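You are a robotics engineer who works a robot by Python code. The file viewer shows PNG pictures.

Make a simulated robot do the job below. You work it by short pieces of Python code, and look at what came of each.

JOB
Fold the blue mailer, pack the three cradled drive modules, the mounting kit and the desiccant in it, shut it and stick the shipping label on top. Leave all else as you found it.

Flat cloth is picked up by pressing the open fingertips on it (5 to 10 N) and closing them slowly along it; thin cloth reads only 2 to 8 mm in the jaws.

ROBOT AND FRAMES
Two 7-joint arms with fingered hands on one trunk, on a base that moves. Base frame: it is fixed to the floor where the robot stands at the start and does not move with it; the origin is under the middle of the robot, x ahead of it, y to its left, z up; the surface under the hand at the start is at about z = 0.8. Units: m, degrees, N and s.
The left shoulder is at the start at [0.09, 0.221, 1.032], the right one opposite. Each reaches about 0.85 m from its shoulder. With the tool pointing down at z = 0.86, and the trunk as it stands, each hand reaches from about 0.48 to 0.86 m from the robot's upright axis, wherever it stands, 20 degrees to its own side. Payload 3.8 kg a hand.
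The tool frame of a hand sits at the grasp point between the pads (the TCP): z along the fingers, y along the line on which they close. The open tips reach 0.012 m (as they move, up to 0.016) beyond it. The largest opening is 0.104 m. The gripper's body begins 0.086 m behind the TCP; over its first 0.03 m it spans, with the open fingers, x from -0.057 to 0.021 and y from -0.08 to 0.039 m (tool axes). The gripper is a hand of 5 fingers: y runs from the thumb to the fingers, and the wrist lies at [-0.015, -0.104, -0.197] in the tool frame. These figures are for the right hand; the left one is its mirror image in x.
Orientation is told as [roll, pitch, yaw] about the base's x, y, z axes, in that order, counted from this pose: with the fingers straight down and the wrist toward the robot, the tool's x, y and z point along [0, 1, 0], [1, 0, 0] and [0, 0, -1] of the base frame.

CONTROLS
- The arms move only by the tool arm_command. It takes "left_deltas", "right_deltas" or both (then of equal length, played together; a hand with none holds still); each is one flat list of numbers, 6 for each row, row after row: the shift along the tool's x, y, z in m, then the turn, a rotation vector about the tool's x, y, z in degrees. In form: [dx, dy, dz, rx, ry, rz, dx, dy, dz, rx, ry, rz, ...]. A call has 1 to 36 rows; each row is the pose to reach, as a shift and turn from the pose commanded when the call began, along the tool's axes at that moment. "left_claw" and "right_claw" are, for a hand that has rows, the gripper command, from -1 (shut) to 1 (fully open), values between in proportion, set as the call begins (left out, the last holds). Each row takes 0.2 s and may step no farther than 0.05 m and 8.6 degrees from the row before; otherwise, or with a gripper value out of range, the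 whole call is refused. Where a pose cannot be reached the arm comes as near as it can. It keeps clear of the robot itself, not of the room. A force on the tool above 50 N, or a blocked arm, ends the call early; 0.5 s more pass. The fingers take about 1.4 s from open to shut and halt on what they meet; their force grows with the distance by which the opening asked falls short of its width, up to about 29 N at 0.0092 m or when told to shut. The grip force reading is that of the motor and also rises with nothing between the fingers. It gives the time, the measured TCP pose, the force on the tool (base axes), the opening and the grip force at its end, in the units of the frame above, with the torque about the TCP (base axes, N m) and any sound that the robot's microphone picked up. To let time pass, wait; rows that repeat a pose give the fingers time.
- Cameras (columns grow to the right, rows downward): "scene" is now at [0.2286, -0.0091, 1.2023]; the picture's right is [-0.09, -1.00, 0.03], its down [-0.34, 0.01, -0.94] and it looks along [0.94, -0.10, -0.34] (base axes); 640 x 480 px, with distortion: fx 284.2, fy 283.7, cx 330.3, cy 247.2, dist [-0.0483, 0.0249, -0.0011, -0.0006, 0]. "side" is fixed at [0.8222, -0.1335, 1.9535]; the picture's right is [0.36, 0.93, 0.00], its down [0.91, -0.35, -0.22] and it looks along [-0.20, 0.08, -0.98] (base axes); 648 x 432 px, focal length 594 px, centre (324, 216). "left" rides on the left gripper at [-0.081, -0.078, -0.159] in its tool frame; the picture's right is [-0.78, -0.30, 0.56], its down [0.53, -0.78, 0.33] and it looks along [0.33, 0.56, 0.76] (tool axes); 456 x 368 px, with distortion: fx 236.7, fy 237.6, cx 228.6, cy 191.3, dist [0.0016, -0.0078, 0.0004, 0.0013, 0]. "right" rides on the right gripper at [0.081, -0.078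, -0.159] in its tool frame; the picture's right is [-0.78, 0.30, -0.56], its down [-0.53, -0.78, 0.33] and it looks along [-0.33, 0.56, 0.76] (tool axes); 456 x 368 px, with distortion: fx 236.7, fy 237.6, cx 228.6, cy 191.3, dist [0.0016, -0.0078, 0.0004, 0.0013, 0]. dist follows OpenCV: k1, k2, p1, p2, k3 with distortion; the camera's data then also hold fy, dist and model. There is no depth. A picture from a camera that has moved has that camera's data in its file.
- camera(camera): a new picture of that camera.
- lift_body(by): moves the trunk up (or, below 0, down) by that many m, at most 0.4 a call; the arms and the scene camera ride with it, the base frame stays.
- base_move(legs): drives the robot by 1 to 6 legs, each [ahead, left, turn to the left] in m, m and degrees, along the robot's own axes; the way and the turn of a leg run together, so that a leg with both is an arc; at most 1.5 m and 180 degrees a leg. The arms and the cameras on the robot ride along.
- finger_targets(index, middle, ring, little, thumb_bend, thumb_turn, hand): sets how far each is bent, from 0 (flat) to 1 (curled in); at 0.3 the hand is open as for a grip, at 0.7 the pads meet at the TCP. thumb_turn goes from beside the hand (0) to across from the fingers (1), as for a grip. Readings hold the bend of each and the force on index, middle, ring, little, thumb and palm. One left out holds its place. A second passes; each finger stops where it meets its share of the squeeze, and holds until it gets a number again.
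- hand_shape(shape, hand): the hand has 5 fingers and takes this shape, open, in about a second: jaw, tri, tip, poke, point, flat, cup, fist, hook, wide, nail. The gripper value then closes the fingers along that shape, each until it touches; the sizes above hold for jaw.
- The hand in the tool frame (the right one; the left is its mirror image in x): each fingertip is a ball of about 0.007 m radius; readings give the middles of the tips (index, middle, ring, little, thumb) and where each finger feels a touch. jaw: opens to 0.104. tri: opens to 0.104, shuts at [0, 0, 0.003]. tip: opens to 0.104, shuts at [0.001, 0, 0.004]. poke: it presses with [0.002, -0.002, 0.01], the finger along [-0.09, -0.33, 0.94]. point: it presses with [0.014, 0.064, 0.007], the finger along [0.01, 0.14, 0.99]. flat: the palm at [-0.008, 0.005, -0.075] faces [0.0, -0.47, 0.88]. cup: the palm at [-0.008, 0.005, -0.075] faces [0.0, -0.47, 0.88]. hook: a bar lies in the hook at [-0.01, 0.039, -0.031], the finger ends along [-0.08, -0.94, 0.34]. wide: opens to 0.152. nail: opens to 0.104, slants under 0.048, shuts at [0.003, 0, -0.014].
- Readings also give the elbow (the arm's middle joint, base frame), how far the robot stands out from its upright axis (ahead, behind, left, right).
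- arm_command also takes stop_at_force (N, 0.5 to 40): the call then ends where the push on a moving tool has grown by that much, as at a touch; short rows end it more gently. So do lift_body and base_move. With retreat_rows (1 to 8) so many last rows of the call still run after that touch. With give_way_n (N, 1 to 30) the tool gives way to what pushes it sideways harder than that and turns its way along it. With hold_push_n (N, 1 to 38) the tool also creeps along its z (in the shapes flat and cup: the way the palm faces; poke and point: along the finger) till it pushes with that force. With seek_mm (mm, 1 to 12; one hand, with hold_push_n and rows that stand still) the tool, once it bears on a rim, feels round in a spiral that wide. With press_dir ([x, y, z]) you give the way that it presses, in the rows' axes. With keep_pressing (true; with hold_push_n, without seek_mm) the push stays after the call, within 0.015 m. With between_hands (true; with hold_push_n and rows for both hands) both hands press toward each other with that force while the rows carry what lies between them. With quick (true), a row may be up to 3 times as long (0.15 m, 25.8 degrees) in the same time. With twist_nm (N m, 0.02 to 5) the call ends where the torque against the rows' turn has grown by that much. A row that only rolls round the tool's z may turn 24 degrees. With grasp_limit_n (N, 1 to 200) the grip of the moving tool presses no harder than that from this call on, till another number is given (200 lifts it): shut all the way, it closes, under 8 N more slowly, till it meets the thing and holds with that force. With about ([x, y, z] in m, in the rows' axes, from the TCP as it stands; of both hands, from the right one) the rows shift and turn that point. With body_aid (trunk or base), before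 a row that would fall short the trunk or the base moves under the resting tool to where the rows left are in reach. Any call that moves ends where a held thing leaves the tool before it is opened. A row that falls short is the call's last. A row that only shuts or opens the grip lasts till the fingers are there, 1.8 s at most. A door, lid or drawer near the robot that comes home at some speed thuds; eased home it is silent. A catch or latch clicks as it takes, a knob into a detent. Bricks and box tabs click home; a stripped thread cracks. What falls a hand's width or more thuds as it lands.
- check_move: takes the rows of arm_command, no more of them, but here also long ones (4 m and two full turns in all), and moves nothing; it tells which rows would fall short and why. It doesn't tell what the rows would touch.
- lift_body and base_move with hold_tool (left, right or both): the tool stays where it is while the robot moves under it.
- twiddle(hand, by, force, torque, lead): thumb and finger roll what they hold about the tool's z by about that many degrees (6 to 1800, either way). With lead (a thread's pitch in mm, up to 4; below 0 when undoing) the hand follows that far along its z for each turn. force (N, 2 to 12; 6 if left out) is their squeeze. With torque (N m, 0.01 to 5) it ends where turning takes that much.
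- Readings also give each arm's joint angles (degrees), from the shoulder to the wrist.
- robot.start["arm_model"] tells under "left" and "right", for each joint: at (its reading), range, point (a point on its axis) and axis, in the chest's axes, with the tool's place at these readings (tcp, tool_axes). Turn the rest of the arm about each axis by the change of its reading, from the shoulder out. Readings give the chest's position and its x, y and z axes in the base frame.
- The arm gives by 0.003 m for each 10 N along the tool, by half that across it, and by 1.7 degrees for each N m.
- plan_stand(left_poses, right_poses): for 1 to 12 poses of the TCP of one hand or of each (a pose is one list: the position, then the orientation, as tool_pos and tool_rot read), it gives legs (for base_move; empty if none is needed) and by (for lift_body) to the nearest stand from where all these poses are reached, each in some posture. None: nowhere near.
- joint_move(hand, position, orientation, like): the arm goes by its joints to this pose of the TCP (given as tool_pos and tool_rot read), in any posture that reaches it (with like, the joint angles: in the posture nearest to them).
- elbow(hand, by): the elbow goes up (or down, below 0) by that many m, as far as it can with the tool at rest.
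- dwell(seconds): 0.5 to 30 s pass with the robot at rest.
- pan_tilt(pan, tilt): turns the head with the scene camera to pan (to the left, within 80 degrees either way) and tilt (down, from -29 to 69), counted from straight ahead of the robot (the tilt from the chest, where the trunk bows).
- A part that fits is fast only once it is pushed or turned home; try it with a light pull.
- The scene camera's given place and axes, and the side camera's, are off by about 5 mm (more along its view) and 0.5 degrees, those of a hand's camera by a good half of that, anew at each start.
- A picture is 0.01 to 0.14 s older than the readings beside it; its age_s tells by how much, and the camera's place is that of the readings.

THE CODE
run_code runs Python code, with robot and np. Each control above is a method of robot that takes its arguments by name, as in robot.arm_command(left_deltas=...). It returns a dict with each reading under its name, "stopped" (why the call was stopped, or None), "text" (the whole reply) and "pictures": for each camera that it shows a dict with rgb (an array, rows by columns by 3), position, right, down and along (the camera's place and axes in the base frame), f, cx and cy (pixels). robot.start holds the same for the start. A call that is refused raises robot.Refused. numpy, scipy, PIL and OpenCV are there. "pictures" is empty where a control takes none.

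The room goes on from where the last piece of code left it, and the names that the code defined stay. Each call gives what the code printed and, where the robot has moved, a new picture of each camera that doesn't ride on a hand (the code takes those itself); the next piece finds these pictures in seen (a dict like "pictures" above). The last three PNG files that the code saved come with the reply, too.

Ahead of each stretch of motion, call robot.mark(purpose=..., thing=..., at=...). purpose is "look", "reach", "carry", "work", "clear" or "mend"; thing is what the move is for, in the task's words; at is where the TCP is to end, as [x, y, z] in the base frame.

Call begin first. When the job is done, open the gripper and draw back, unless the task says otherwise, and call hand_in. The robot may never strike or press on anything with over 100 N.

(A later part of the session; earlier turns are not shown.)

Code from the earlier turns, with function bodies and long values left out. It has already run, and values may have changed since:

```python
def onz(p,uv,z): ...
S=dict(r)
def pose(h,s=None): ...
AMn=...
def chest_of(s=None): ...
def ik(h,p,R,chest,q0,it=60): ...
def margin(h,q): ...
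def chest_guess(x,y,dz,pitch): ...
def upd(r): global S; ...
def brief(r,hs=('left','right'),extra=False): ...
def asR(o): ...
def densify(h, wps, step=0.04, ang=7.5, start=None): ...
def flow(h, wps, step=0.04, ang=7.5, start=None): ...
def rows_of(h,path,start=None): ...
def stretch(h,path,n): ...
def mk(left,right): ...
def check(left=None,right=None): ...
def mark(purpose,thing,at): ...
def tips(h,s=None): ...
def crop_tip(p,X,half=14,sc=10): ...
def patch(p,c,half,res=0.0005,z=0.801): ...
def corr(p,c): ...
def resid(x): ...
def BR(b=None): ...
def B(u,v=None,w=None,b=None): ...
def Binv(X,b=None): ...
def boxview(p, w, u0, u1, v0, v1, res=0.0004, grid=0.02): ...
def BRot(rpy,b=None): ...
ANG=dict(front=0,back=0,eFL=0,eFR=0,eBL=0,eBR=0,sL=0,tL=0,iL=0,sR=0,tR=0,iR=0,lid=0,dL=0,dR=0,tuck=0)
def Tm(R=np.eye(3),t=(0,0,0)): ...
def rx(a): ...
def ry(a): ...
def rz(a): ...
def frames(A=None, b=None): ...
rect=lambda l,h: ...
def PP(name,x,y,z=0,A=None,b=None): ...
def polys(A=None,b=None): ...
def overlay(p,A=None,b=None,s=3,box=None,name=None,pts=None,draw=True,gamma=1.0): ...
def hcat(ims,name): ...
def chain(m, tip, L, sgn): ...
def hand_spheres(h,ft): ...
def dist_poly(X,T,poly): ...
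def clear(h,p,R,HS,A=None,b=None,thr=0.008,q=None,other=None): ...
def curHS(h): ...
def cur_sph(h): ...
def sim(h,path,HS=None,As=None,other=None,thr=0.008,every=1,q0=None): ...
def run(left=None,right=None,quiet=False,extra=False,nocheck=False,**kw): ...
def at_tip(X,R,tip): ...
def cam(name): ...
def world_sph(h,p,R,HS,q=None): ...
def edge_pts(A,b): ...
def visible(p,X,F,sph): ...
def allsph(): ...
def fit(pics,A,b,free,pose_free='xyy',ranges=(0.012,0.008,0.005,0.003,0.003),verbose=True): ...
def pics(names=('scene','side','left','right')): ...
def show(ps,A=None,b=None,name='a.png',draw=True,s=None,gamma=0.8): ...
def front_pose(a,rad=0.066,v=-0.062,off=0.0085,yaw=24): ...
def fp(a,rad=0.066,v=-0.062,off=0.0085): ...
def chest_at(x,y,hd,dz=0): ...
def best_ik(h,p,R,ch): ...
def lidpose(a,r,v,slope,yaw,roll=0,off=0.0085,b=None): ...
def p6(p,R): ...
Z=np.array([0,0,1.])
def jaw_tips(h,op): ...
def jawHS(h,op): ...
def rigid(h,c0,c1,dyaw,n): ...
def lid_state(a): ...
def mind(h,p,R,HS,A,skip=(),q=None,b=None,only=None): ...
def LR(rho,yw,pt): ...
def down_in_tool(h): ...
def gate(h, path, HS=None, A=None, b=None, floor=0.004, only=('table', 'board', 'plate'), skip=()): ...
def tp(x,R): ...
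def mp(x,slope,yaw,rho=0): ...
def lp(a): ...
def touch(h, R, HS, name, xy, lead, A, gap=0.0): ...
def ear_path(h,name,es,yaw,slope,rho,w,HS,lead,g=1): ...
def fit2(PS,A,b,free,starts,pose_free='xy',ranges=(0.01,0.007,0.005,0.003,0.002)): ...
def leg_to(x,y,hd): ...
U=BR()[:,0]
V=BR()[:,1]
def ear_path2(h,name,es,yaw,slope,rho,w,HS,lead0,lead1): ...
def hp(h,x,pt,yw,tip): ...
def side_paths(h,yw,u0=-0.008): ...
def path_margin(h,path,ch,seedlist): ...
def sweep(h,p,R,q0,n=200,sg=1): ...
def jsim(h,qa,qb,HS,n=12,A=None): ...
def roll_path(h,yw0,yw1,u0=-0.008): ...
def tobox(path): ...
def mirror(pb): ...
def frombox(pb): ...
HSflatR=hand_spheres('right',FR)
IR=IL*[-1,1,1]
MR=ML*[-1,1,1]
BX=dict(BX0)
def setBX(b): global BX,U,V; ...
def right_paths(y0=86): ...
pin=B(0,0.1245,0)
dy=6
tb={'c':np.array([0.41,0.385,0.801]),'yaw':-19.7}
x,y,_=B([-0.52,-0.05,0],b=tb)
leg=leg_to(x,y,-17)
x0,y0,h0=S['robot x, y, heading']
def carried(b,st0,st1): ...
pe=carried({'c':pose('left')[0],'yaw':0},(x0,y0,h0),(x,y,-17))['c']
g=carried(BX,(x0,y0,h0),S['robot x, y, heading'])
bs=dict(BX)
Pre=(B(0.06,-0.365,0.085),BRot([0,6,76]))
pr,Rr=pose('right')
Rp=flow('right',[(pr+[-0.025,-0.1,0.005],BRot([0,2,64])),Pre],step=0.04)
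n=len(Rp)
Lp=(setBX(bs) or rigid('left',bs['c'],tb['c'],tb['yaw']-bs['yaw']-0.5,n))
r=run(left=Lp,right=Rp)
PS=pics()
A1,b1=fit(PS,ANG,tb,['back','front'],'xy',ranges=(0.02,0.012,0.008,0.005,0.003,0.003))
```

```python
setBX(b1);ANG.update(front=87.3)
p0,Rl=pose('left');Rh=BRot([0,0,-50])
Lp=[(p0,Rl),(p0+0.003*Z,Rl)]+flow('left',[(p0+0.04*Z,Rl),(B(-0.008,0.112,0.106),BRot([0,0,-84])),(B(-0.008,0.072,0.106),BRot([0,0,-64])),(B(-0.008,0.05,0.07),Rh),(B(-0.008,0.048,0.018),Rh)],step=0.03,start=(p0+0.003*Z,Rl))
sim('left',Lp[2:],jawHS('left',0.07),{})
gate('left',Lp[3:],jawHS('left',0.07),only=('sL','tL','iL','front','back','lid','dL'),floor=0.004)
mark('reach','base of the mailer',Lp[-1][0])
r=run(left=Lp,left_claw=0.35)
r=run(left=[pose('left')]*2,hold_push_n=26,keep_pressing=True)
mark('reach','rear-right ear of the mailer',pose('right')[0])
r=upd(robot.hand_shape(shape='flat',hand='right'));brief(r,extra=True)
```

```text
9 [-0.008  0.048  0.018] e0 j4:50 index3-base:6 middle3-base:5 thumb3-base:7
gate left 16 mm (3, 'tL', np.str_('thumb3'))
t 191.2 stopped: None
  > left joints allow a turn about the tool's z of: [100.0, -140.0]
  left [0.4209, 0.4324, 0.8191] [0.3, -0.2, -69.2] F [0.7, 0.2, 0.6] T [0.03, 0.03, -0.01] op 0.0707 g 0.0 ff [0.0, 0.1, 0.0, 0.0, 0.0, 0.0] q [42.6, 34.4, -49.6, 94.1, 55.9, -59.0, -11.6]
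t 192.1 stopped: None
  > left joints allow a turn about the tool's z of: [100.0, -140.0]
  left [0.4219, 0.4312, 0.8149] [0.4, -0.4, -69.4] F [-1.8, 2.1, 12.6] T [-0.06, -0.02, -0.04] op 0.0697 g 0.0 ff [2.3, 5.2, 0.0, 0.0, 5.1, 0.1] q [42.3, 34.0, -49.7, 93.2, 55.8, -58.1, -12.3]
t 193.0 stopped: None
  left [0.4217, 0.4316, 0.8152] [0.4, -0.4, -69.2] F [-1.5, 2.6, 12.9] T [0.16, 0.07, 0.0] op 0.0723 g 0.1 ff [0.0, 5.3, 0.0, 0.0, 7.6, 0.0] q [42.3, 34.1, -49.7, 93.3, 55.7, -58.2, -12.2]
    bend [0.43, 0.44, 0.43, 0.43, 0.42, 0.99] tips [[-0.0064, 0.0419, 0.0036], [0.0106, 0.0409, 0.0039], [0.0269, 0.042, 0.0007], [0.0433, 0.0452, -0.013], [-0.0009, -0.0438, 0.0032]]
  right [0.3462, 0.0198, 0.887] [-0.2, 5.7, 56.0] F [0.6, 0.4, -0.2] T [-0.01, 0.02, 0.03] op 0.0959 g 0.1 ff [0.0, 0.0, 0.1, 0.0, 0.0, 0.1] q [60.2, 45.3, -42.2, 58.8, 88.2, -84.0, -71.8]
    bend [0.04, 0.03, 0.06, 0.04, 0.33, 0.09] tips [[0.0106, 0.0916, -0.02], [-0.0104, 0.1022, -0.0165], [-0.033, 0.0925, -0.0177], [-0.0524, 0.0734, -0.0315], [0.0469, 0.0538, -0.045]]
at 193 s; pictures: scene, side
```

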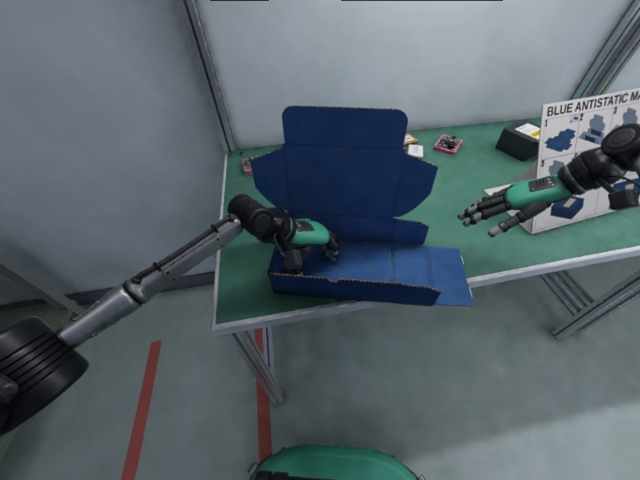

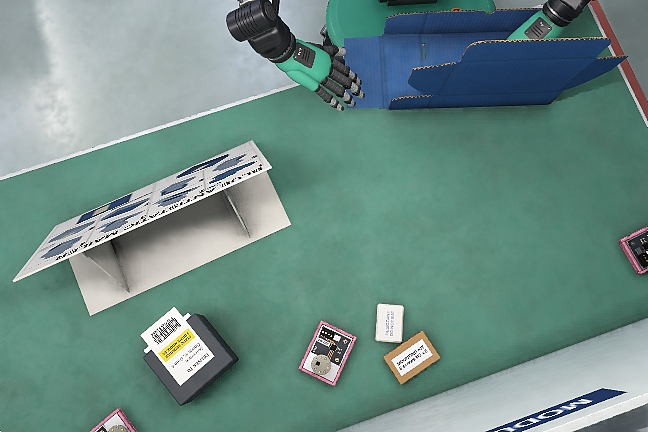

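```python
print([l for l in S['text'].split('\n') if 'pressing' in l])
PS=pics();A1,b1=fit(PS,ANG,BX,['back','front','eBR','eFR','sR','iR'],'xy');setBX(b1)
FR0=np.array(S['right_fingertips']);HS0=hand_spheres('right',FR0)
for nm,HS in(('as is',HS0),('aside',HSflatR)):
    print(nm)
    esB=[0,12,24,36,48,60,72,84,96,108,118,127,133,137]
    E1=ear_path2('right','eBR',esB,([0,36,137],[88,88,60]),([0,137],[36,40]),([0,137],[0.062,0.058]),([0,137],[0.035,0.03]),HS,MR,MR)
    E2=ear_path2('right','eFR',esB,([0,60,137],[58,62,68]),([0,137],[42,50]),([0,137],[0.06,0.055]),([0,137],[0.035,0.035]),HS,MR,IR)
    q=sim('right',E1,HS,[{'eBR':e} for e in esB],other=cur_sph('left'),thr=0.002)
    sim('right',E2,HS,[{'eFR':e,'eBR':92} for e in esB],other=cur_sph('left'),thr=0.002,q0=q)
```

```text
['left_still pressing with: 26']
c [0.4132 0.3837 0.801 ] yaw -19.10 tilt [0. 0. 0.] {'back': 84.1, 'front': 86.4, 'eBR': 0.5, 'eFR': 0.1, 'sR': 0.6, 'iR': -0.7} n [400, 397, 136, 145] med 0.46
as is
0 index2; 12 index2; 24 index2; 36 index3; 48 index3; 60 index3; 72 middle3; 84 middle3; 96 middle3; 108 middle3; 118 middle3; 127 middle3; 133 middle3; 137 middle3; 
0 ring3; 12 ring3; 24 ring3; 36 middle3; 48 middle3; 60 middle3; 72 middle3; 84 index2; 96 index2; 108 thumb3; 118 thumb3; 127 thumb3; 133 thumb3; 137 thumb3; 
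0 [ 0.107 -0.294  0.028] e5 j4:9 index2-eBR:0 index3-eBR:1
1 [ 0.088 -0.298  0.03 ] e6 j4:1 index2-eBR:0 index3-eBR:0
2 [ 0.069 -0.298  0.032] e19 j4:1 index2-eBR:0 index3-eBR:0
3 [ 0.05  -0.291  0.034] e32 j4:1 index2-eBR:0 index3-eBR:0
4 [ 0.03  -0.281  0.036] e50 j4:1 index2-eBR:1 index3-eBR:0
5 [ 0.012 -0.267  0.037] e65 j4:1 index2-eBR:1 index3-eBR:0
6 [-0.001 -0.251  0.038] e78 j4:1 index2-eBR:2 index3-eBR:1 middle3-eBR:0
7 [-0.01  -0.237  0.039] e87 j4:1 middle3-eBR:0
8 [-0.017 -0.221  0.039] e95 j4:1 middle3-eBR:0
9 [-0.02  -0.206  0.039] e100 j4:1 middle3-eBR:0
10 [-0.021 -0.194  0.039] e103 j4:1 middle3-eBR:0
11 [-0.021 -0.184  0.038] e104 j4:1 middle3-eBR:0 wrist-dR:0
12 [-0.02  -0.177  0.038] e104 j4:1 middle3-eBR:0 wrist-dR:-6
13 [-0.018 -0.173  0.038] e104 j4:1 middle3-eBR:0 wrist-dR:-8
0 [-0.169 -0.27   0.043] e196 j4:1 ring3-eFR:-2
1 [-0.149 -0.272  0.044] e183 j4:1 ring3-eFR:-1
2 [-0.131 -0.269  0.045] e171 j4:1 ring3-eFR:-0
3 [-0.115 -0.262  0.046] e161 j4:1 middle3-eFR:-1 ring3-eFR:-0
4 [-0.103 -0.256  0.047] e152 j4:1 middle3-eFR:-1
5 [-0.091 -0.249  0.047] e144 j4:1 middle3-eFR:-1
6 [-0.08  -0.239  0.047] e137 j4:1 middle3-eFR:-0
7 [-0.072 -0.228  0.047] e131 j4:1 index2-eFR:-0 index3-eFR:-0 middle3-eFR:1
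8 [-0.066 -0.219  0.047] e126 j4:1 index2-eFR:1 index3-eFR:1 wrist-dR:1
9 [-0.062 -0.211  0.047] e122 j4:1 thumb3-eFR:2 wrist-dR:-9
10 [-0.057 -0.209  0.047] e118 j4:1 wrist-dR:-10
11 [-0.053 -0.205  0.047] e114 j4:1 wrist-dR:-11
12 [-0.051 -0.202  0.048] e112 j4:1 ring3-eBR:-1 wrist-dR:-12
13 [-0.05  -0.201  0.048] e111 j4:1 ring3-eBR:-3 wrist-dR:-12
aside
0 index2; 12 index2; 24 index3; 36 index3; 48 index3; 60 index3; 72 index3; 84 middle3; 96 middle3; 108 middle3; 118 middle3; 127 middle3; 133 middle3; 137 middle3; 
0 ring3; 12 ring3; 24 ring3; 36 ring3; 48 middle3; 60 middle3; 72 middle3; 84 index2; 96 index2; 108 index2; 118 index2; 127 index2; 133 index2; 137 index2; 
0 [ 0.107 -0.294  0.028] e5 j4:9 index2-eBR:0 index3-eBR:1
1 [ 0.09  -0.299  0.03 ] e5 j4:1 index2-eBR:0 index3-eBR:0
2 [ 0.072 -0.299  0.032] e17 j4:1 index2-eBR:0 index3-eBR:0
3 [ 0.054 -0.294  0.034] e29 j4:1 index2-eBR:2 index3-eBR:0
4 [ 0.034 -0.285  0.035] e47 j4:1 index3-eBR:0
5 [ 0.015 -0.272  0.037] e63 j4:1 index3-eBR:0
6 [ 0.001 -0.256  0.038] e76 j4:1 index3-eBR:0
7 [-0.01  -0.24   0.039] e87 j4:1 index3-eBR:2 middle3-eBR:0
8 [-0.017 -0.225  0.039] e95 j4:1 middle3-eBR:0
9 [-0.021 -0.21   0.039] e101 j4:1 middle3-eBR:0
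10 [-0.023 -0.198  0.039] e104 j4:1 middle3-eBR:0
11 [-0.023 -0.187  0.039] e105 j4:1 middle3-eBR:0
12 [-0.022 -0.18   0.039] e106 j4:1 middle3-eBR:0 ring3-eBR:2 wrist-dR:-4
13 [-0.021 -0.176  0.038] e106 j4:1 middle3-eBR:0 ring3-eBR:1 wrist-dR:-8
0 [-0.172 -0.27   0.043] e198 j4:1 ring3-eFR:-3
1 [-0.155 -0.273  0.044] e186 j4:1 ring3-eFR:-3
2 [-0.138 -0.272  0.045] e175 j4:1 ring3-eFR:-2
3 [-0.121 -0.267  0.046] e164 j4:1 middle3-eFR:1 ring3-eFR:-2
4 [-0.106 -0.26   0.047] e154 j4:1 middle3-eFR:-1 ring3-eFR:1
5 [-0.093 -0.253  0.047] e146 j4:1 middle3-eFR:-1
6 [-0.082 -0.243  0.047] e138 j4:1 middle3-eFR:-0
7 [-0.073 -0.231  0.047] e131 j4:1 index2-eFR:-0 index3-eFR:-0 middle3-eFR:0
8 [-0.066 -0.222  0.047] e126 j4:1 index2-eFR:1 index3-eFR:1
9 [-0.062 -0.211  0.047] e122 j4:1 index2-eFR:1 index3-eFR:1 wrist-dR:-9
10 [-0.061 -0.202  0.047] e120 j4:1 index2-eFR:2 index3-eFR:2 ring2-eBR:1 ring3-eBR:-8 wrist-dR:-15
11 [-0.062 -0.193  0.047] e119 j4:1 ring2-eBR:-2 ring3-eBR:-3 wrist-dR:-20
12 [-0.064 -0.189  0.048] e120 j4:1 ring2-eBR:2 ring3-eBR:2 little2-eBR:-1 little3-eBR:-1 wrist-dR:-23
13 [-0.066 -0.186  0.048] e121 j4:1 little2-eBR:-4 little3-eBR:-4 wrist-dR:-25
at 193 s; pictures: none, as the robot has not moved
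```

```python
mark('work','base of the mailer',pose('left')[0])
r=run(left=[pose('left')]*3,hold_push_n=27,keep_pressing=True)
mark('reach','rear-right ear of the mailer',pose('right')[0])
r=upd(robot.finger_targets(index=0,middle=0,ring=0,little=0,thumb_bend=0.3,thumb_turn=0.05,hand='right'));brief(r,extra=True)
FR=np.array(S['right_fingertips']);HSflatR=hand_spheres('right',FR);IR=FR[0];MR=FR[1]
AMn['right']['rg'][3,0]=10;AMn['left']['rg'][3,0]=10
E1=ear_path2('right','eBR',esB,([0,36,137],[82,82,60]),([0,137],[36,40]),([0,137],[0.064,0.058]),([0,137],[0.035,0.03]),HSflatR,MR,MR)
p0,R0_=E1[0]
Rp=flow('right',[(p0+0.014*U-0.04*V+0.02*Z,R0_),(p0+0.012*U,R0_)],step=0.03)
sim('right',Rp+E1,HSflatR,[{}]*len(Rp)+[{'eBR':e} for e in esB],other=cur_sph('left'),thr=0.006)
r=check(right=Rp+E1)
```

```text
t 194.1 stopped: None
  > left joints allow a turn about the tool's z of: [100.0, -150.0]
  left [0.4221, 0.4305, 0.8137] [0.3, -0.6, -69.3] F [-0.9, 1.7, 26.3] T [0.13, 0.22, 0.0] op 0.071 g 0.7 ff [12.0, 0.0, 0.0, 0.0, 13.7, 0.0] q [42.4, 33.7, -49.7, 92.6, 55.8, -57.9, -12.5]
t 196.1 stopped: None
  left [0.4224, 0.4306, 0.8135] [0.2, -0.4, -69.3] F [-1.1, 0.6, 26.6] T [0.29, 0.27, -0.01] op 0.0699 g 0.5 ff [9.0, 1.1, 0.0, 0.0, 16.2, 0.0] q [42.5, 33.6, -49.8, 92.5, 55.9, -58.1, -12.6]
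    bend [0.45, 0.44, 0.43, 0.43, 0.42, 0.99] tips [[-0.0057, 0.0399, 0.0034], [0.0101, 0.0408, 0.0029], [0.0269, 0.042, 0.0007], [0.0433, 0.0452, -0.013], [0.0004, -0.0449, 0.003]]
  right [0.345, 0.0193, 0.8887] [0.1, 5.9, 56.1] F [0.8, -0.7, -0.2] T [0.0, 0.03, 0.02] op 0.15 g 0.2 ff [0.0, 0.0, 0.1, 0.0, 0.1, 0.1] q [60.9, 44.6, -42.4, 57.4, 88.0, -84.4, -72.2]
    bend [0.0, 0.01, 0.0, 0.01, 0.34, 0.06] tips [[0.0113, 0.0963, -0.0266], [-0.0106, 0.1062, -0.0192], [-0.0322, 0.0973, -0.0243], [-0.0548, 0.0753, -0.0364], [0.1068, -0.0302, -0.0717]]
0 index2; 12 index2; 24 index2; 36 index3; 48 index3; 60 index3; 72 index3; 84 index3; 96 middle3; 108 middle3; 118 middle3; 127 middle3; 133 middle3; 137 middle3; 
2 [ 0.11  -0.336  0.05 ] e5 j4:1 
3 [ 0.113 -0.317  0.037] e6 j4:1 
4 [ 0.109 -0.294  0.028] e2 j4:1 
5 [ 0.097 -0.294  0.028] e0 j4:19 index2-eBR:0 index3-eBR:1
6 [ 0.081 -0.299  0.03 ] e0 j4:33 index2-eBR:0 index3-eBR:0
7 [ 0.063 -0.299  0.032] e0 j6:34 index2-eBR:0 index3-eBR:0
8 [ 0.045 -0.295  0.034] e0 j6:35 index2-eBR:1 index3-eBR:0
9 [ 0.025 -0.286  0.036] e0 j6:37 index2-eBR:2 index3-eBR:0
10 [ 0.008 -0.272  0.037] e0 j6:39 index2-eBR:3 index3-eBR:0
11 [-0.006 -0.256  0.038] e0 j6:41 index2-eBR:3 index3-eBR:0 middle3-eBR:4
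12 [-0.016 -0.239  0.039] e0 j6:42 index2-eBR:3 index3-eBR:0 middle3-eBR:0
13 [-0.021 -0.224  0.039] e0 j6:43 index3-eBR:4 middle3-eBR:0
14 [-0.024 -0.209  0.039] e0 j6:43 middle3-eBR:0
15 [-0.025 -0.197  0.039] e0 j6:43 middle3-eBR:0
16 [-0.024 -0.187  0.039] e0 j6:43 middle3-eBR:0 ring3-eBR:5
17 [-0.023 -0.18   0.039] e0 j6:43 middle3-eBR:0 ring3-eBR:3
18 [-0.021 -0.176  0.039] e0 j6:43 middle3-eBR:0 ring3-eBR:2
19 rows: right hand would fall short: row 3, 4 (row 3: the arm is stretched; short by 0.008 m and 1.0 degrees; another posture of the arm reaches the last pose; with body_aid the robot looks for a place from which the rows are in reach)
right fingertips at the last pose, as now bent (base frame): [[0.401, 0.301, 0.842], [0.422, 0.288, 0.833], [0.431, 0.267, 0.84], [0.431, 0.237, 0.856], [0.253, 0.297, 0.913]]
at 196 s; pictures: scene, side
```

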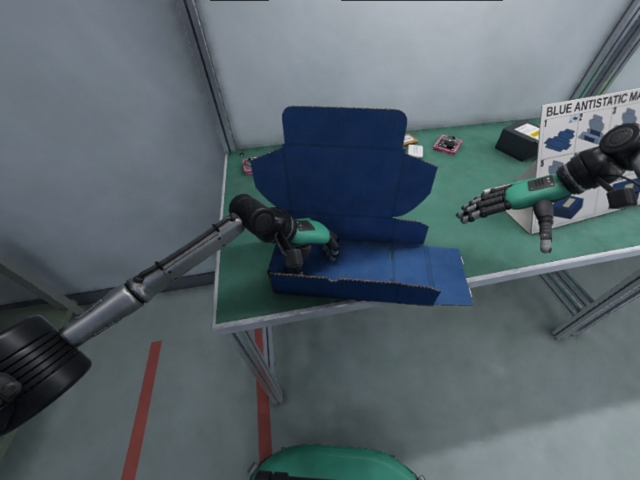

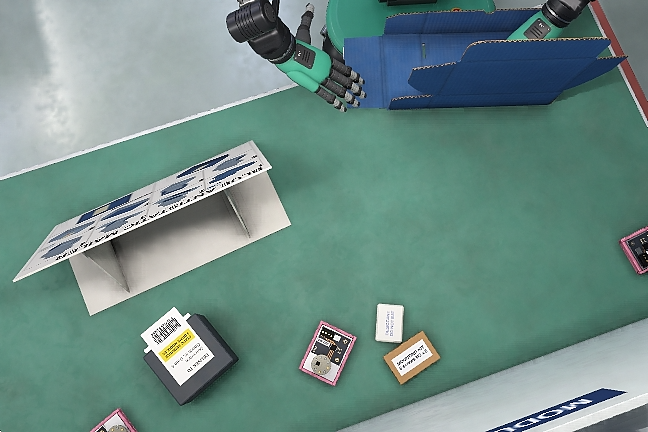

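```python
E1=ear_path2('right','eBR',esB,([0,24,48,137],[74,78,80,60]),([0,137],[36,40]),([0,48,137],[0.067,0.062,0.058]),([0,137],[0.035,0.03]),HSflatR,MR,MR)
p0,R0_=E1[0]
Rp=flow('right',[(p0+0.003*U-0.04*V+0.022*Z,R0_),(p0+0.009*U,R0_)],step=0.03)
sim('right',Rp+E1,HSflatR,[{}]*len(Rp)+[{'eBR':e} for e in esB],other=cur_sph('left'),thr=0.004)
gate('right',Rp,HSflatR,only=None,floor=0.004)
gate('right',E1,HSflatR,only=('table','board','plate','sR','iR','dR','eFR','front'),floor=0.004)
mark('reach','rear-right ear of the mailer',Rp[-1][0])
r=run(right=Rp)
mark('work','rear-right ear of the mailer',E1[-1][0])
r=run(right=E1[1:]+[E1[-1]])
PS=pics();A1,b1=fit(PS,{**ANG,'eBR':135},BX,['back','eBR'],'xy')
show(PS[:2],A1,b1,name='a.png');show(PS[2:],A1,b1,name='b.png')
```

```text
0 index2; 12 index2; 24 index2; 36 index3; 48 index3; 60 index3; 72 index3; 84 middle3; 96 middle3; 108 middle3; 118 middle3; 127 middle3; 133 middle3; 137 middle3; 
4 [ 0.085 -0.293  0.028] e0 j4:37 index2-eBR:0 index3-eBR:1
5 [ 0.07  -0.298  0.03 ] e0 j6:37 index2-eBR:0 index3-eBR:0
6 [ 0.056 -0.299  0.032] e0 j6:37 index2-eBR:0 index3-eBR:0
7 [ 0.04  -0.295  0.034] e0 j6:37 index2-eBR:1 index3-eBR:0
8 [ 0.026 -0.286  0.036] e0 j6:37 index2-eBR:2 index3-eBR:0
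9 [ 0.008 -0.272  0.037] e0 j6:39 index2-eBR:3 index3-eBR:0
10 [-0.005 -0.256  0.038] e0 j6:41 index2-eBR:3 index3-eBR:0 middle3-eBR:4
11 [-0.015 -0.239  0.039] e0 j6:42 index2-eBR:3 index3-eBR:1 middle3-eBR:0
12 [-0.021 -0.224  0.039] e0 j6:43 index3-eBR:4 middle3-eBR:0
13 [-0.024 -0.209  0.039] e0 j6:43 middle3-eBR:0
14 [-0.025 -0.197  0.039] e0 j6:43 middle3-eBR:0
15 [-0.024 -0.187  0.039] e0 j6:43 middle3-eBR:0
16 [-0.023 -0.18   0.039] e0 j6:43 middle3-eBR:0 ring3-eBR:3
17 [-0.021 -0.176  0.039] e0 j6:43 middle3-eBR:0 ring3-eBR:2
gate right 9 mm (3, 'eBR', np.str_('index2'))
gate right 21 mm (13, 'dR', np.str_('little2'))
t 197.5 stopped: None
  > right joints allow a turn about the tool's z of: [170.0, -10.0]
  right [0.407, 0.0804, 0.8272] [0.1, 7.9, 55.1] F [0.1, 1.0, 0.6] T [-0.01, -0.01, 0.0] op 0.1512 g 0.1 ff [0.1, 0.0, 0.1, 0.0, 0.0, 0.1] q [65.3, 29.8, -50.0, 42.1, 83.4, -75.6, -72.5]
t 200.8 stopped: None
  > right joints allow a turn about the tool's z of: [110.0, -110.0]
  right [0.3324, 0.2225, 0.8389] [-0.2, 12.0, 41.1] F [-4.7, -0.6, 1.2] T [0.05, -0.09, 0.29] op 0.1513 g 1.6 ff [0.1, 4.0, 0.1, 0.0, 0.0, 0.0] q [50.0, 43.2, -53.2, 94.8, 67.1, -70.6, -19.6]
c [0.413  0.3832 0.801 ] yaw -19.11 tilt [0. 0. 0.] {'back': 83.9, 'eBR': 141.3} n [354, 340, 120, 109] med 0.48
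at 201 s; pictures: scene, side, a.png, b.png
```

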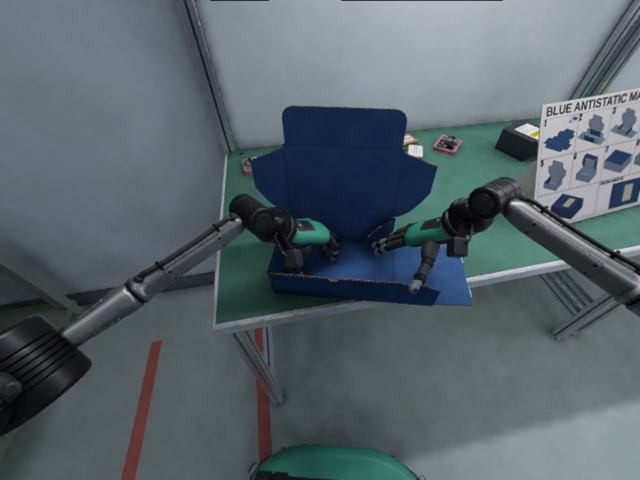

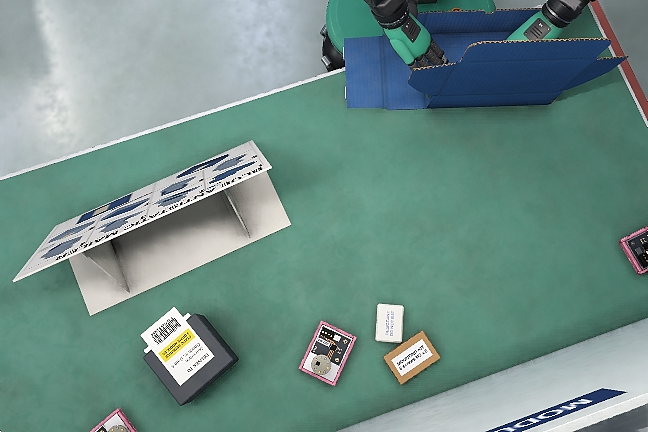

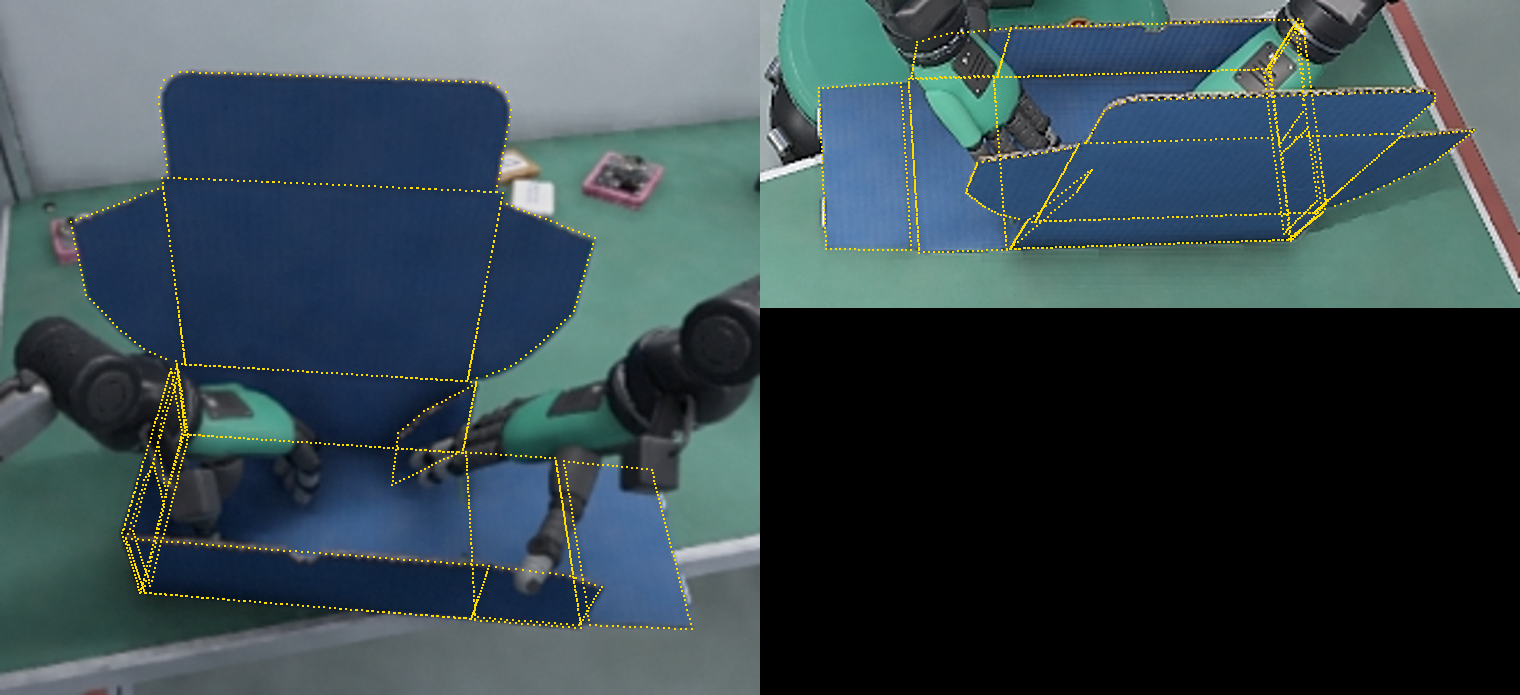

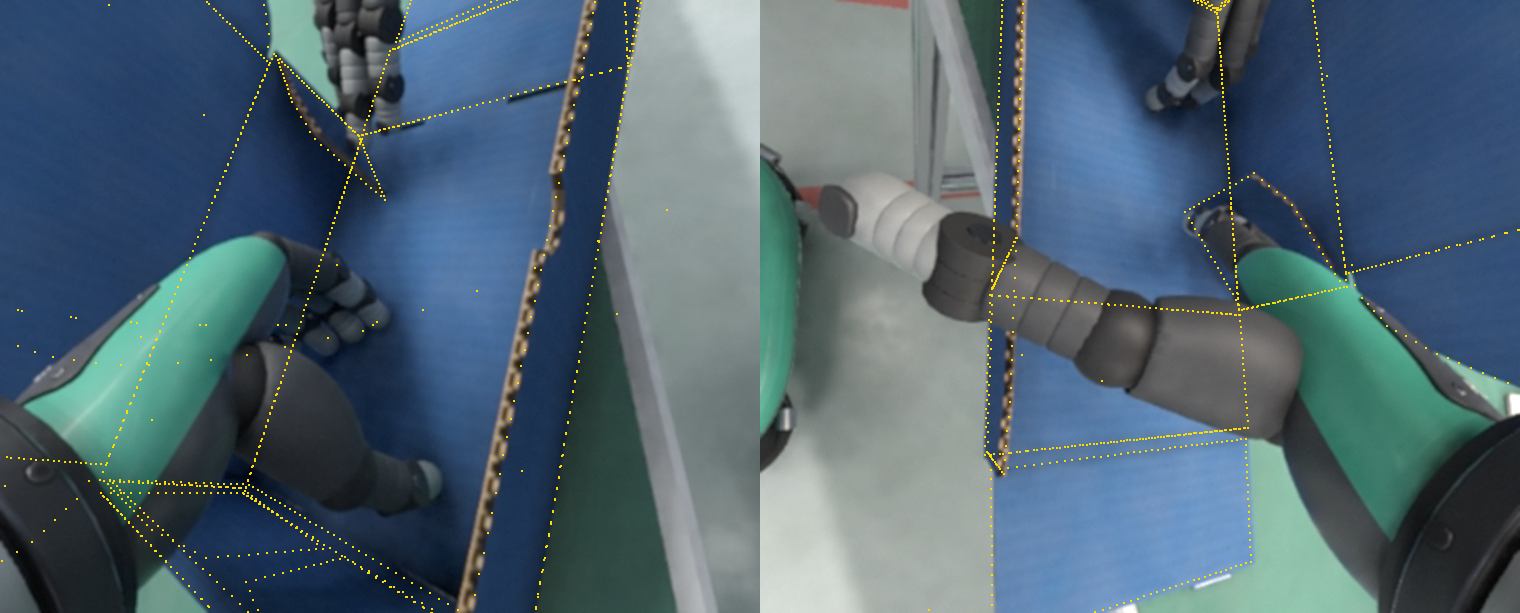

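```python
ANG.update(eBR=94)
esF=[0,12,24,36,48,60,72,84,96,108,118,126,132,135]
E2=ear_path2('right','eFR',esF,([0,60,135],[56,61,68]),([0,135],[42,50]),([0,135],[0.06,0.055]),([0,135],[0.035,0.035]),HSflatR,MR,IR)
p0,Rr=pose('right');e0,Re=E2[0]
Rp=flow('right',[(p0-0.035*V-0.012*U,BRot([0,12,60])),(B(-0.075,-0.295,0.045),BRot([0,13,60])),(B(-0.14,-0.325,0.045),BRot([0,14,58])),(B(-0.185,-0.305,0.044),Re),(e0-0.012*U,Re)],step=0.036)
As=[{'eBR':110}]+[{}]*(len(Rp)-1)+[{'eFR':e} for e in esF]
sim('right',Rp+E2,HSflatR,As,other=cur_sph('left'),thr=0.008)
r=check(right=Rp+E2)
```

```text
0 ring3; 12 ring3; 24 ring3; 36 ring3; 48 middle3; 60 middle3; 72 middle3; 84 index2; 96 index2; 108 index2; 118 index2; 126 index2; 132 index2; 135 index2; 
9 [-0.175 -0.268  0.043] e0 j4:15 ring2-eFR:5 ring3-eFR:-2
10 [-0.156 -0.271  0.044] e0 j4:19 middle3-eFR:8 ring2-eFR:7 ring3-eFR:-3
11 [-0.138 -0.27   0.046] e0 j4:23 middle3-eFR:4 ring2-eFR:8 ring3-eFR:-2
12 [-0.122 -0.265  0.047] e0 j4:27 middle3-eFR:0 ring3-eFR:-1
13 [-0.107 -0.259  0.047] e0 j4:30 middle3-eFR:-1 ring3-eFR:2
14 [-0.094 -0.252  0.047] e0 j4:33 index2-eFR:6 index3-eFR:6 middle3-eFR:-1 ring3-eFR:7
15 [-0.083 -0.243  0.046] e0 j4:36 index2-eFR:2 index3-eFR:2 middle3-eFR:-0
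16 [-0.074 -0.233  0.046] e0 j6:37 index2-eFR:-0 index3-eFR:-0 middle3-eFR:2
17 [-0.067 -0.223  0.046] e0 j6:36 index2-eFR:1 index3-eFR:1 middle3-eFR:7
18 [-0.063 -0.213  0.046] e0 j6:35 index2-eFR:1 index3-eFR:1 middle3-eBR:8 ring3-eBR:8
19 [-0.061 -0.203  0.046] e0 j6:34 index2-eFR:2 index3-eFR:2 ring2-eBR:6 ring3-eBR:-2
20 [-0.061 -0.196  0.046] e0 j6:33 index2-eFR:2 index3-eFR:2 ring2-eBR:-0 ring3-eBR:-6
21 [-0.063 -0.191  0.046] e0 j6:32 index1-eFR:8 index2-eFR:3 index3-eFR:3 ring2-eBR:0 ring3-eBR:-1 little2-eBR:4 little3-eBR:4
22 [-0.065 -0.189  0.047] e0 j6:32 index1-eFR:7 index2-eFR:3 index3-eFR:3 ring2-eBR:2 ring3-eBR:1 little2-eBR:1 little3-eBR:1
23 rows: every row is in reach
right fingertips at the last pose, as now bent (base frame): [[0.347, 0.308, 0.834], [0.369, 0.308, 0.829], [0.381, 0.279, 0.833], [0.387, 0.253, 0.852], [0.21, 0.296, 0.926]]
at 201 s; pictures: scene, side
```

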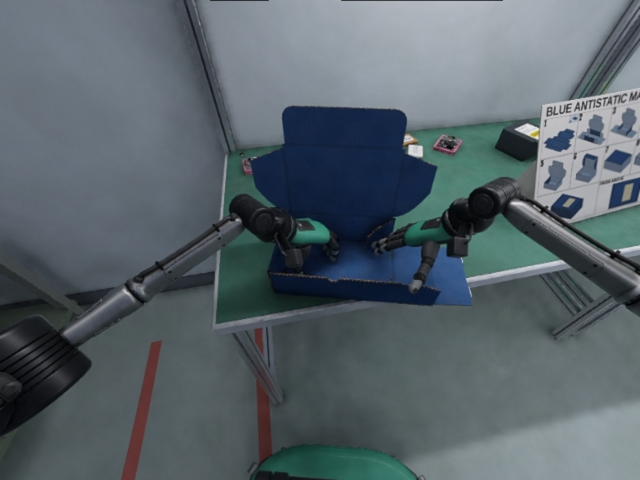

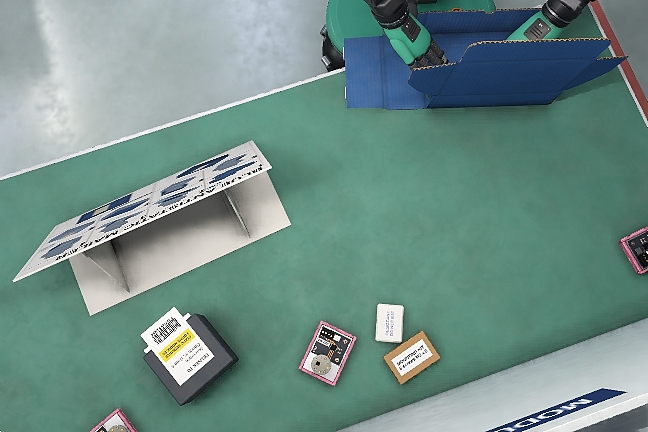

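```python
gate('right',Rp+E2,HSflatR,only=('table','board','plate','sR','iR','dR','front'),floor=0.004)
mark('reach','front-right ear of the mailer',Rp[-1][0])
r=run(right=Rp)
mark('work','front-right ear of the mailer',E2[-1][0])
r=run(right=E2[1:]+[E2[-1]])
PS=pics();A1,b1=fit(PS,{**ANG,'eFR':133,'eBR':100},BX,['front','eFR','eBR'],'xy')
show(PS[:2],A1,b1,name='a.png');show(PS[2:],A1,b1,name='b.png')
```

```text
gate right 19 mm (20, 'table', np.str_('middle3'))
t 203.1 stopped: None
  > right joints allow a turn about the tool's z of: [90.0, -190.0]
  right [0.1498, 0.1921, 0.8454] [0.0, 14.1, 36.7] F [-0.6, 0.3, 0.0] T [0.02, 0.0, -0.02] op 0.1514 g 0.0 ff [0.1, 0.1, 0.0, 0.1, 0.1, 0.1] q [26.7, 81.3, -45.3, 130.7, 70.8, -55.2, -7.2]
t 206.4 stopped: None
  > right joints allow a turn about the tool's z of: [90.0, -150.0]
  right [0.2902, 0.2265, 0.8458] [0.1, 21.6, 48.5] F [0.8, -0.3, 0.5] T [0.02, 0.0, -0.12] op 0.1516 g 0.8 ff [0.9, 0.1, 0.2, 0.0, 0.0, 0.0] q [50.6, 43.5, -54.5, 100.3, 65.4, -82.1, -20.7]
c [0.414  0.3827 0.801 ] yaw -19.12 tilt [0. 0. 0.] {'front': 86.2, 'eFR': 131.4, 'eBR': 106.7} n [366, 351, 146, 125] med 0.47
at 207 s; pictures: scene, side, a.png, b.png
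```

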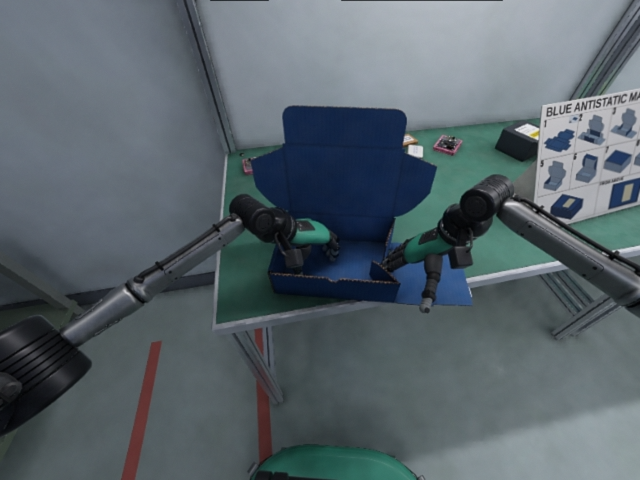

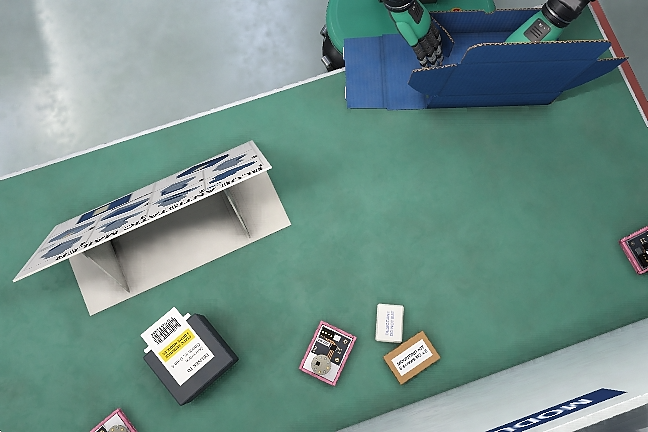

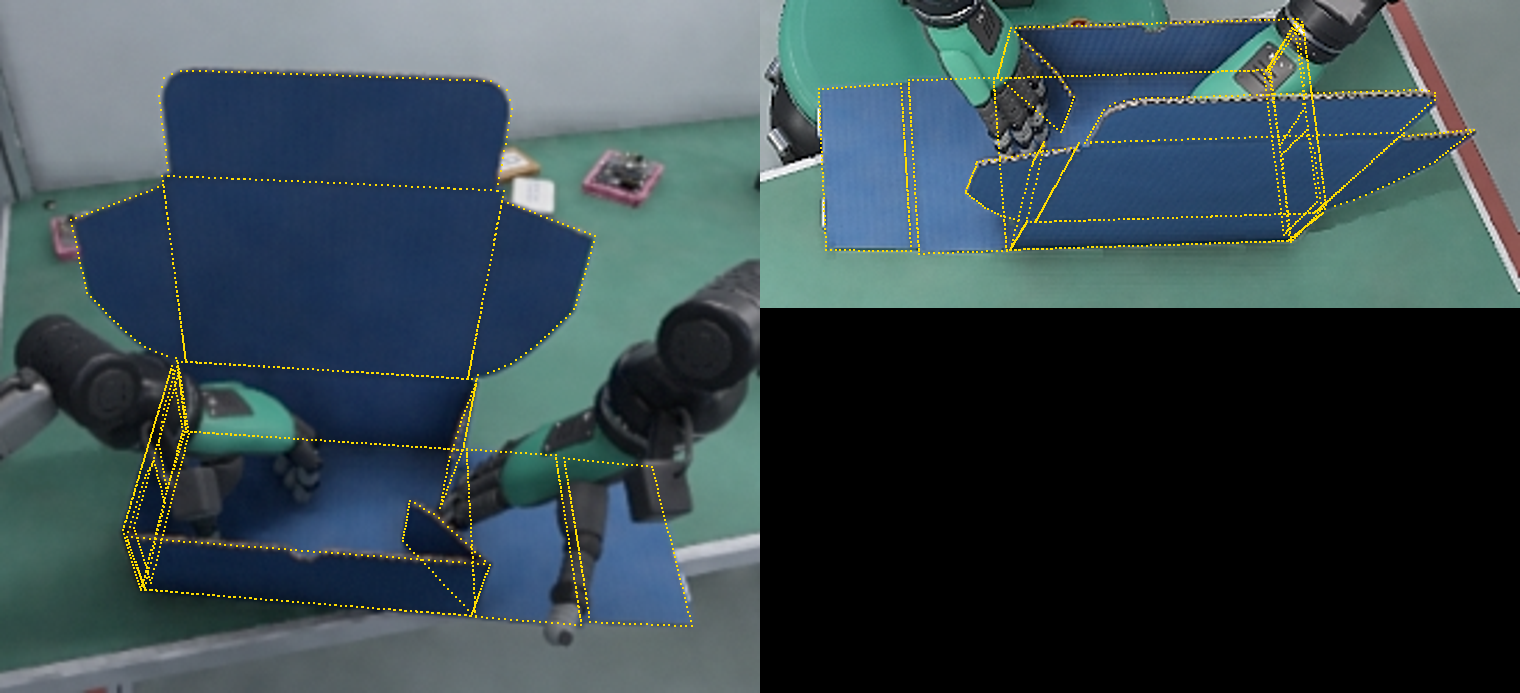

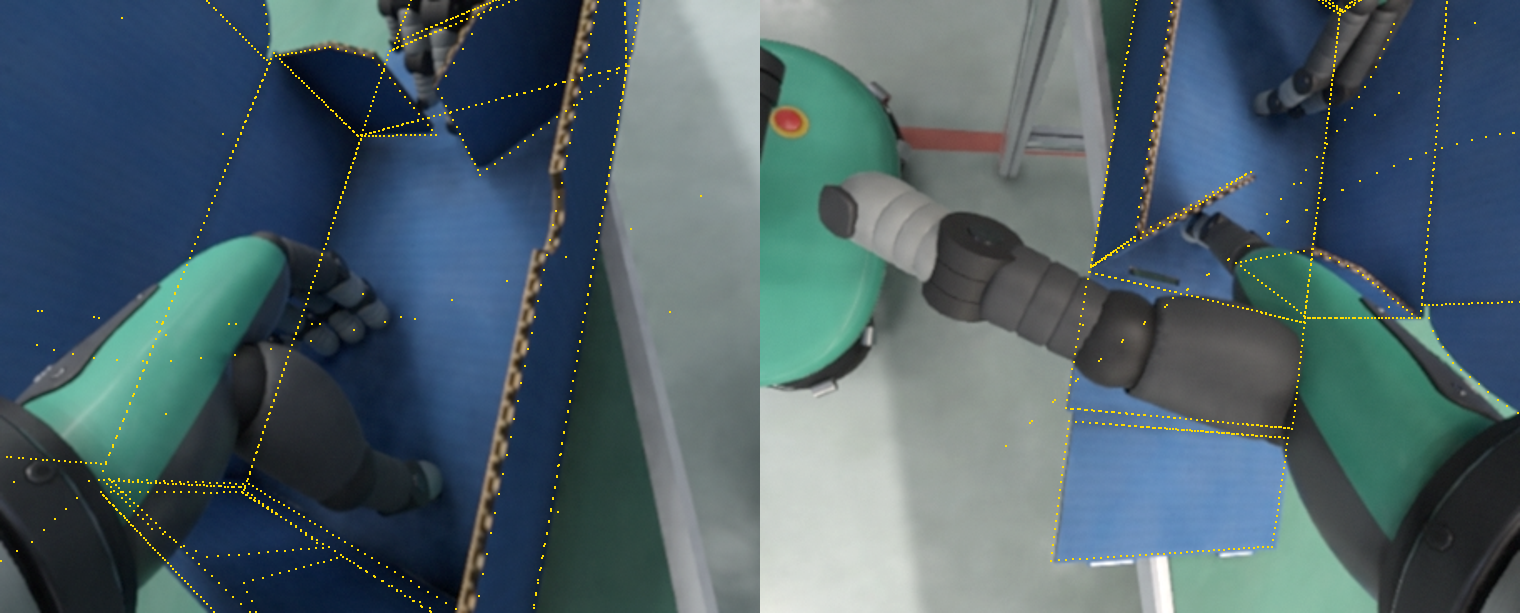

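```python
setBX({'c':np.array([0.4134,0.3832,0.801]),'yaw':-19.11});ANG.update(eBR=105,eFR=89,front=86.4,back=84.1,sR=0,iR=0)
p=PS[3]
for uv in[(243,340),(245,365)]:print(onz(p,uv,0.80).round(3))
p=PS[1]
for uv in[(340,69),(250,97),(100,143)]:print(onz(p,uv,0.80).round(3))
yw=80
W=[hp('right',x,pt,y,MR) for x,pt,y in[((-0.035,-0.13,0.032),19,70),((-0.045,-0.24,0.032),10,76),((-0.052,-0.305,0.024),5,79),((-0.054,-0.312,0.002),4,yw),((-0.054,-0.302,-0.008),4,yw)]]
Rp=flow('right',W,step=0.034)
LA=[hp('right',(-0.054,-0.288,-0.008),4,yw,MR),hp('right',(-0.054,-0.277,-0.002),4,yw,MR),hp('right',(-0.052,-0.271,0.012),3,yw,MR)]
LA+=[hp('right',(u,-(0.128+rho*np.cos(np.radians(th))),rho*np.sin(np.radians(th))),pt,y,MR) for th,rho,pt,u,y in[(14,0.137,1,-0.047,81),(25,0.135,-3,-0.04,82),(36,0.134,-7,-0.032,83),(48,0.134,-12,-0.024,84),(60,0.134,-18,-0.016,84),(72,0.135,-24,-0.008,84),(82,0.137,-29,-0.002,84),(91,0.138,-33,0.003,84),(97,0.139,-35,0.003,84)]]
sim('right',Rp+LA[:4],HSflatR,{},thr=0.012)
r=check(right=Rp+LA+roll_path('right',85,89))
```

```text
[[0.312 0.102 0.8  ]]
[[0.31  0.076 0.8  ]]
[[0.306 0.103 0.8  ]]
[[ 0.298 -0.094  0.8  ]]
[[ 0.282 -0.412  0.8  ]]
0 [-0.079 -0.219  0.048] e0 j6:36 index1-eFR:-1 index2-eFR:-9 index3-eFR:-5 middle1-eFR:12 middle2-eFR:-2 middle3-eFR:-8 ring2-eFR:11 ring3-eFR:2
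7 [-0.083 -0.406 -0.02 ] e0 j6:48 index3-iR:10 middle3-iR:7
8 [-0.083 -0.392 -0.02 ] e0 j6:49 index2-iR:10 index3-iR:-4 middle2-iR:5 middle3-iR:-2 ring3-iR:3 little3-table:10
9 [-0.083 -0.381 -0.014] e0 j6:50 index3-iR:-3 middle2-iR:1 middle3-iR:-7 ring2-iR:11 ring3-iR:-5
10 [-0.081 -0.375 -0.002] e0 j6:49 index3-iR:11 middle3-iR:3 ring3-iR:9
11 [-0.074 -0.364  0.016] e0 j6:47 
31 rows: every row is in reach
right fingertips at the last pose, as now bent (base frame): [[0.393, 0.379, 0.875], [0.418, 0.384, 0.874], [0.436, 0.369, 0.879], [0.449, 0.339, 0.89], [0.26, 0.293, 0.925]]
at 207 s; pictures: scene, side
```

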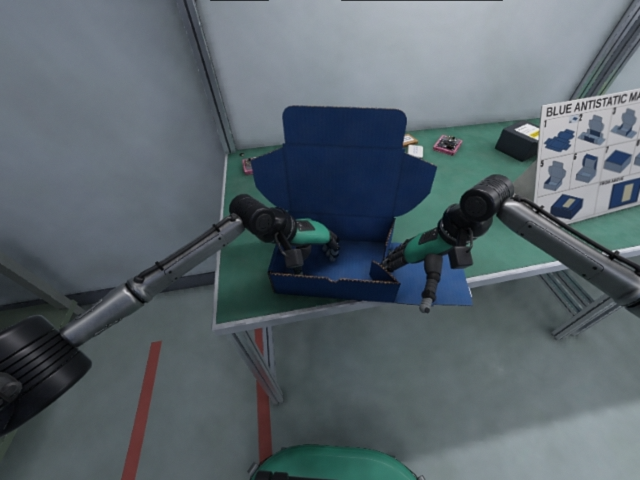

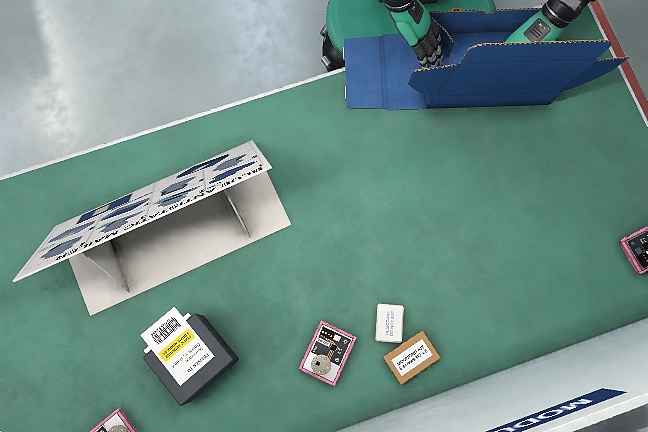

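```python
gate('right',Rp+LA,HSflatR,floor=0.006)
mark('reach','right side wall of the mailer',Rp[-1][0])
r=run(right=Rp)
mark('work','right side wall of the mailer',LA[-1][0])
r=run(right=LA,extra=True)
PS=pics();A1,b1=fit(PS,{**ANG,'sR':90,'tR':10,'iR':12},BX,['sR','iR','eBR','eFR'],'xy');show(PS[:2],A1,b1,name='a.png');show(PS[2:],A1,b1,name='b.png')
```

```text
gate right 10 mm (8, 'table', np.str_('little3'))
t 208.7 stopped: None
  > right joints allow a turn about the tool's z of: [50.0, -110.0]
  right [0.205, 0.0269, 0.7828] [-0.3, 4.2, 61.0] F [-0.5, -0.6, -0.1] T [-0.03, 0.03, 0.01] op 0.1511 g 0.0 ff [0.1, 0.0, 0.0, 0.0, 0.0, 0.0] q [31.3, 66.6, -41.3, 81.4, 104.3, -66.7, -82.5]
t 211.6 stopped: None
  > right joints allow a turn about the tool's z of: [50.0, -100.0]
  right [0.3369, 0.2123, 0.8626] [0.1, -34.9, 65.0] F [-0.8, -1.7, 1.5] T [0.13, -0.06, 0.0] op 0.1515 g 0.8 ff [0.0, 1.2, 0.1, 0.1, 0.1, 0.0] q [35.5, 42.8, -34.1, 74.2, 123.0, -69.6, -88.5]
    bend [0.0, 0.0, 0.0, 0.01, 0.35, 0.08] tips [[0.0127, 0.0963, -0.0241], [-0.0158, 0.1115, -0.0274], [-0.0329, 0.0975, -0.0245], [-0.0548, 0.0753, -0.0364], [0.1068, -0.0311, -0.0727]]
c [0.415  0.3854 0.801 ] yaw -19.64 tilt [0. 0. 0.] {'sR': 89.5, 'iR': 10.8, 'eBR': 94.4, 'eFR': 91.6} n [397, 288, 180, 166] med 0.51
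at 212 s; pictures: scene, side, a.png, b.png
```

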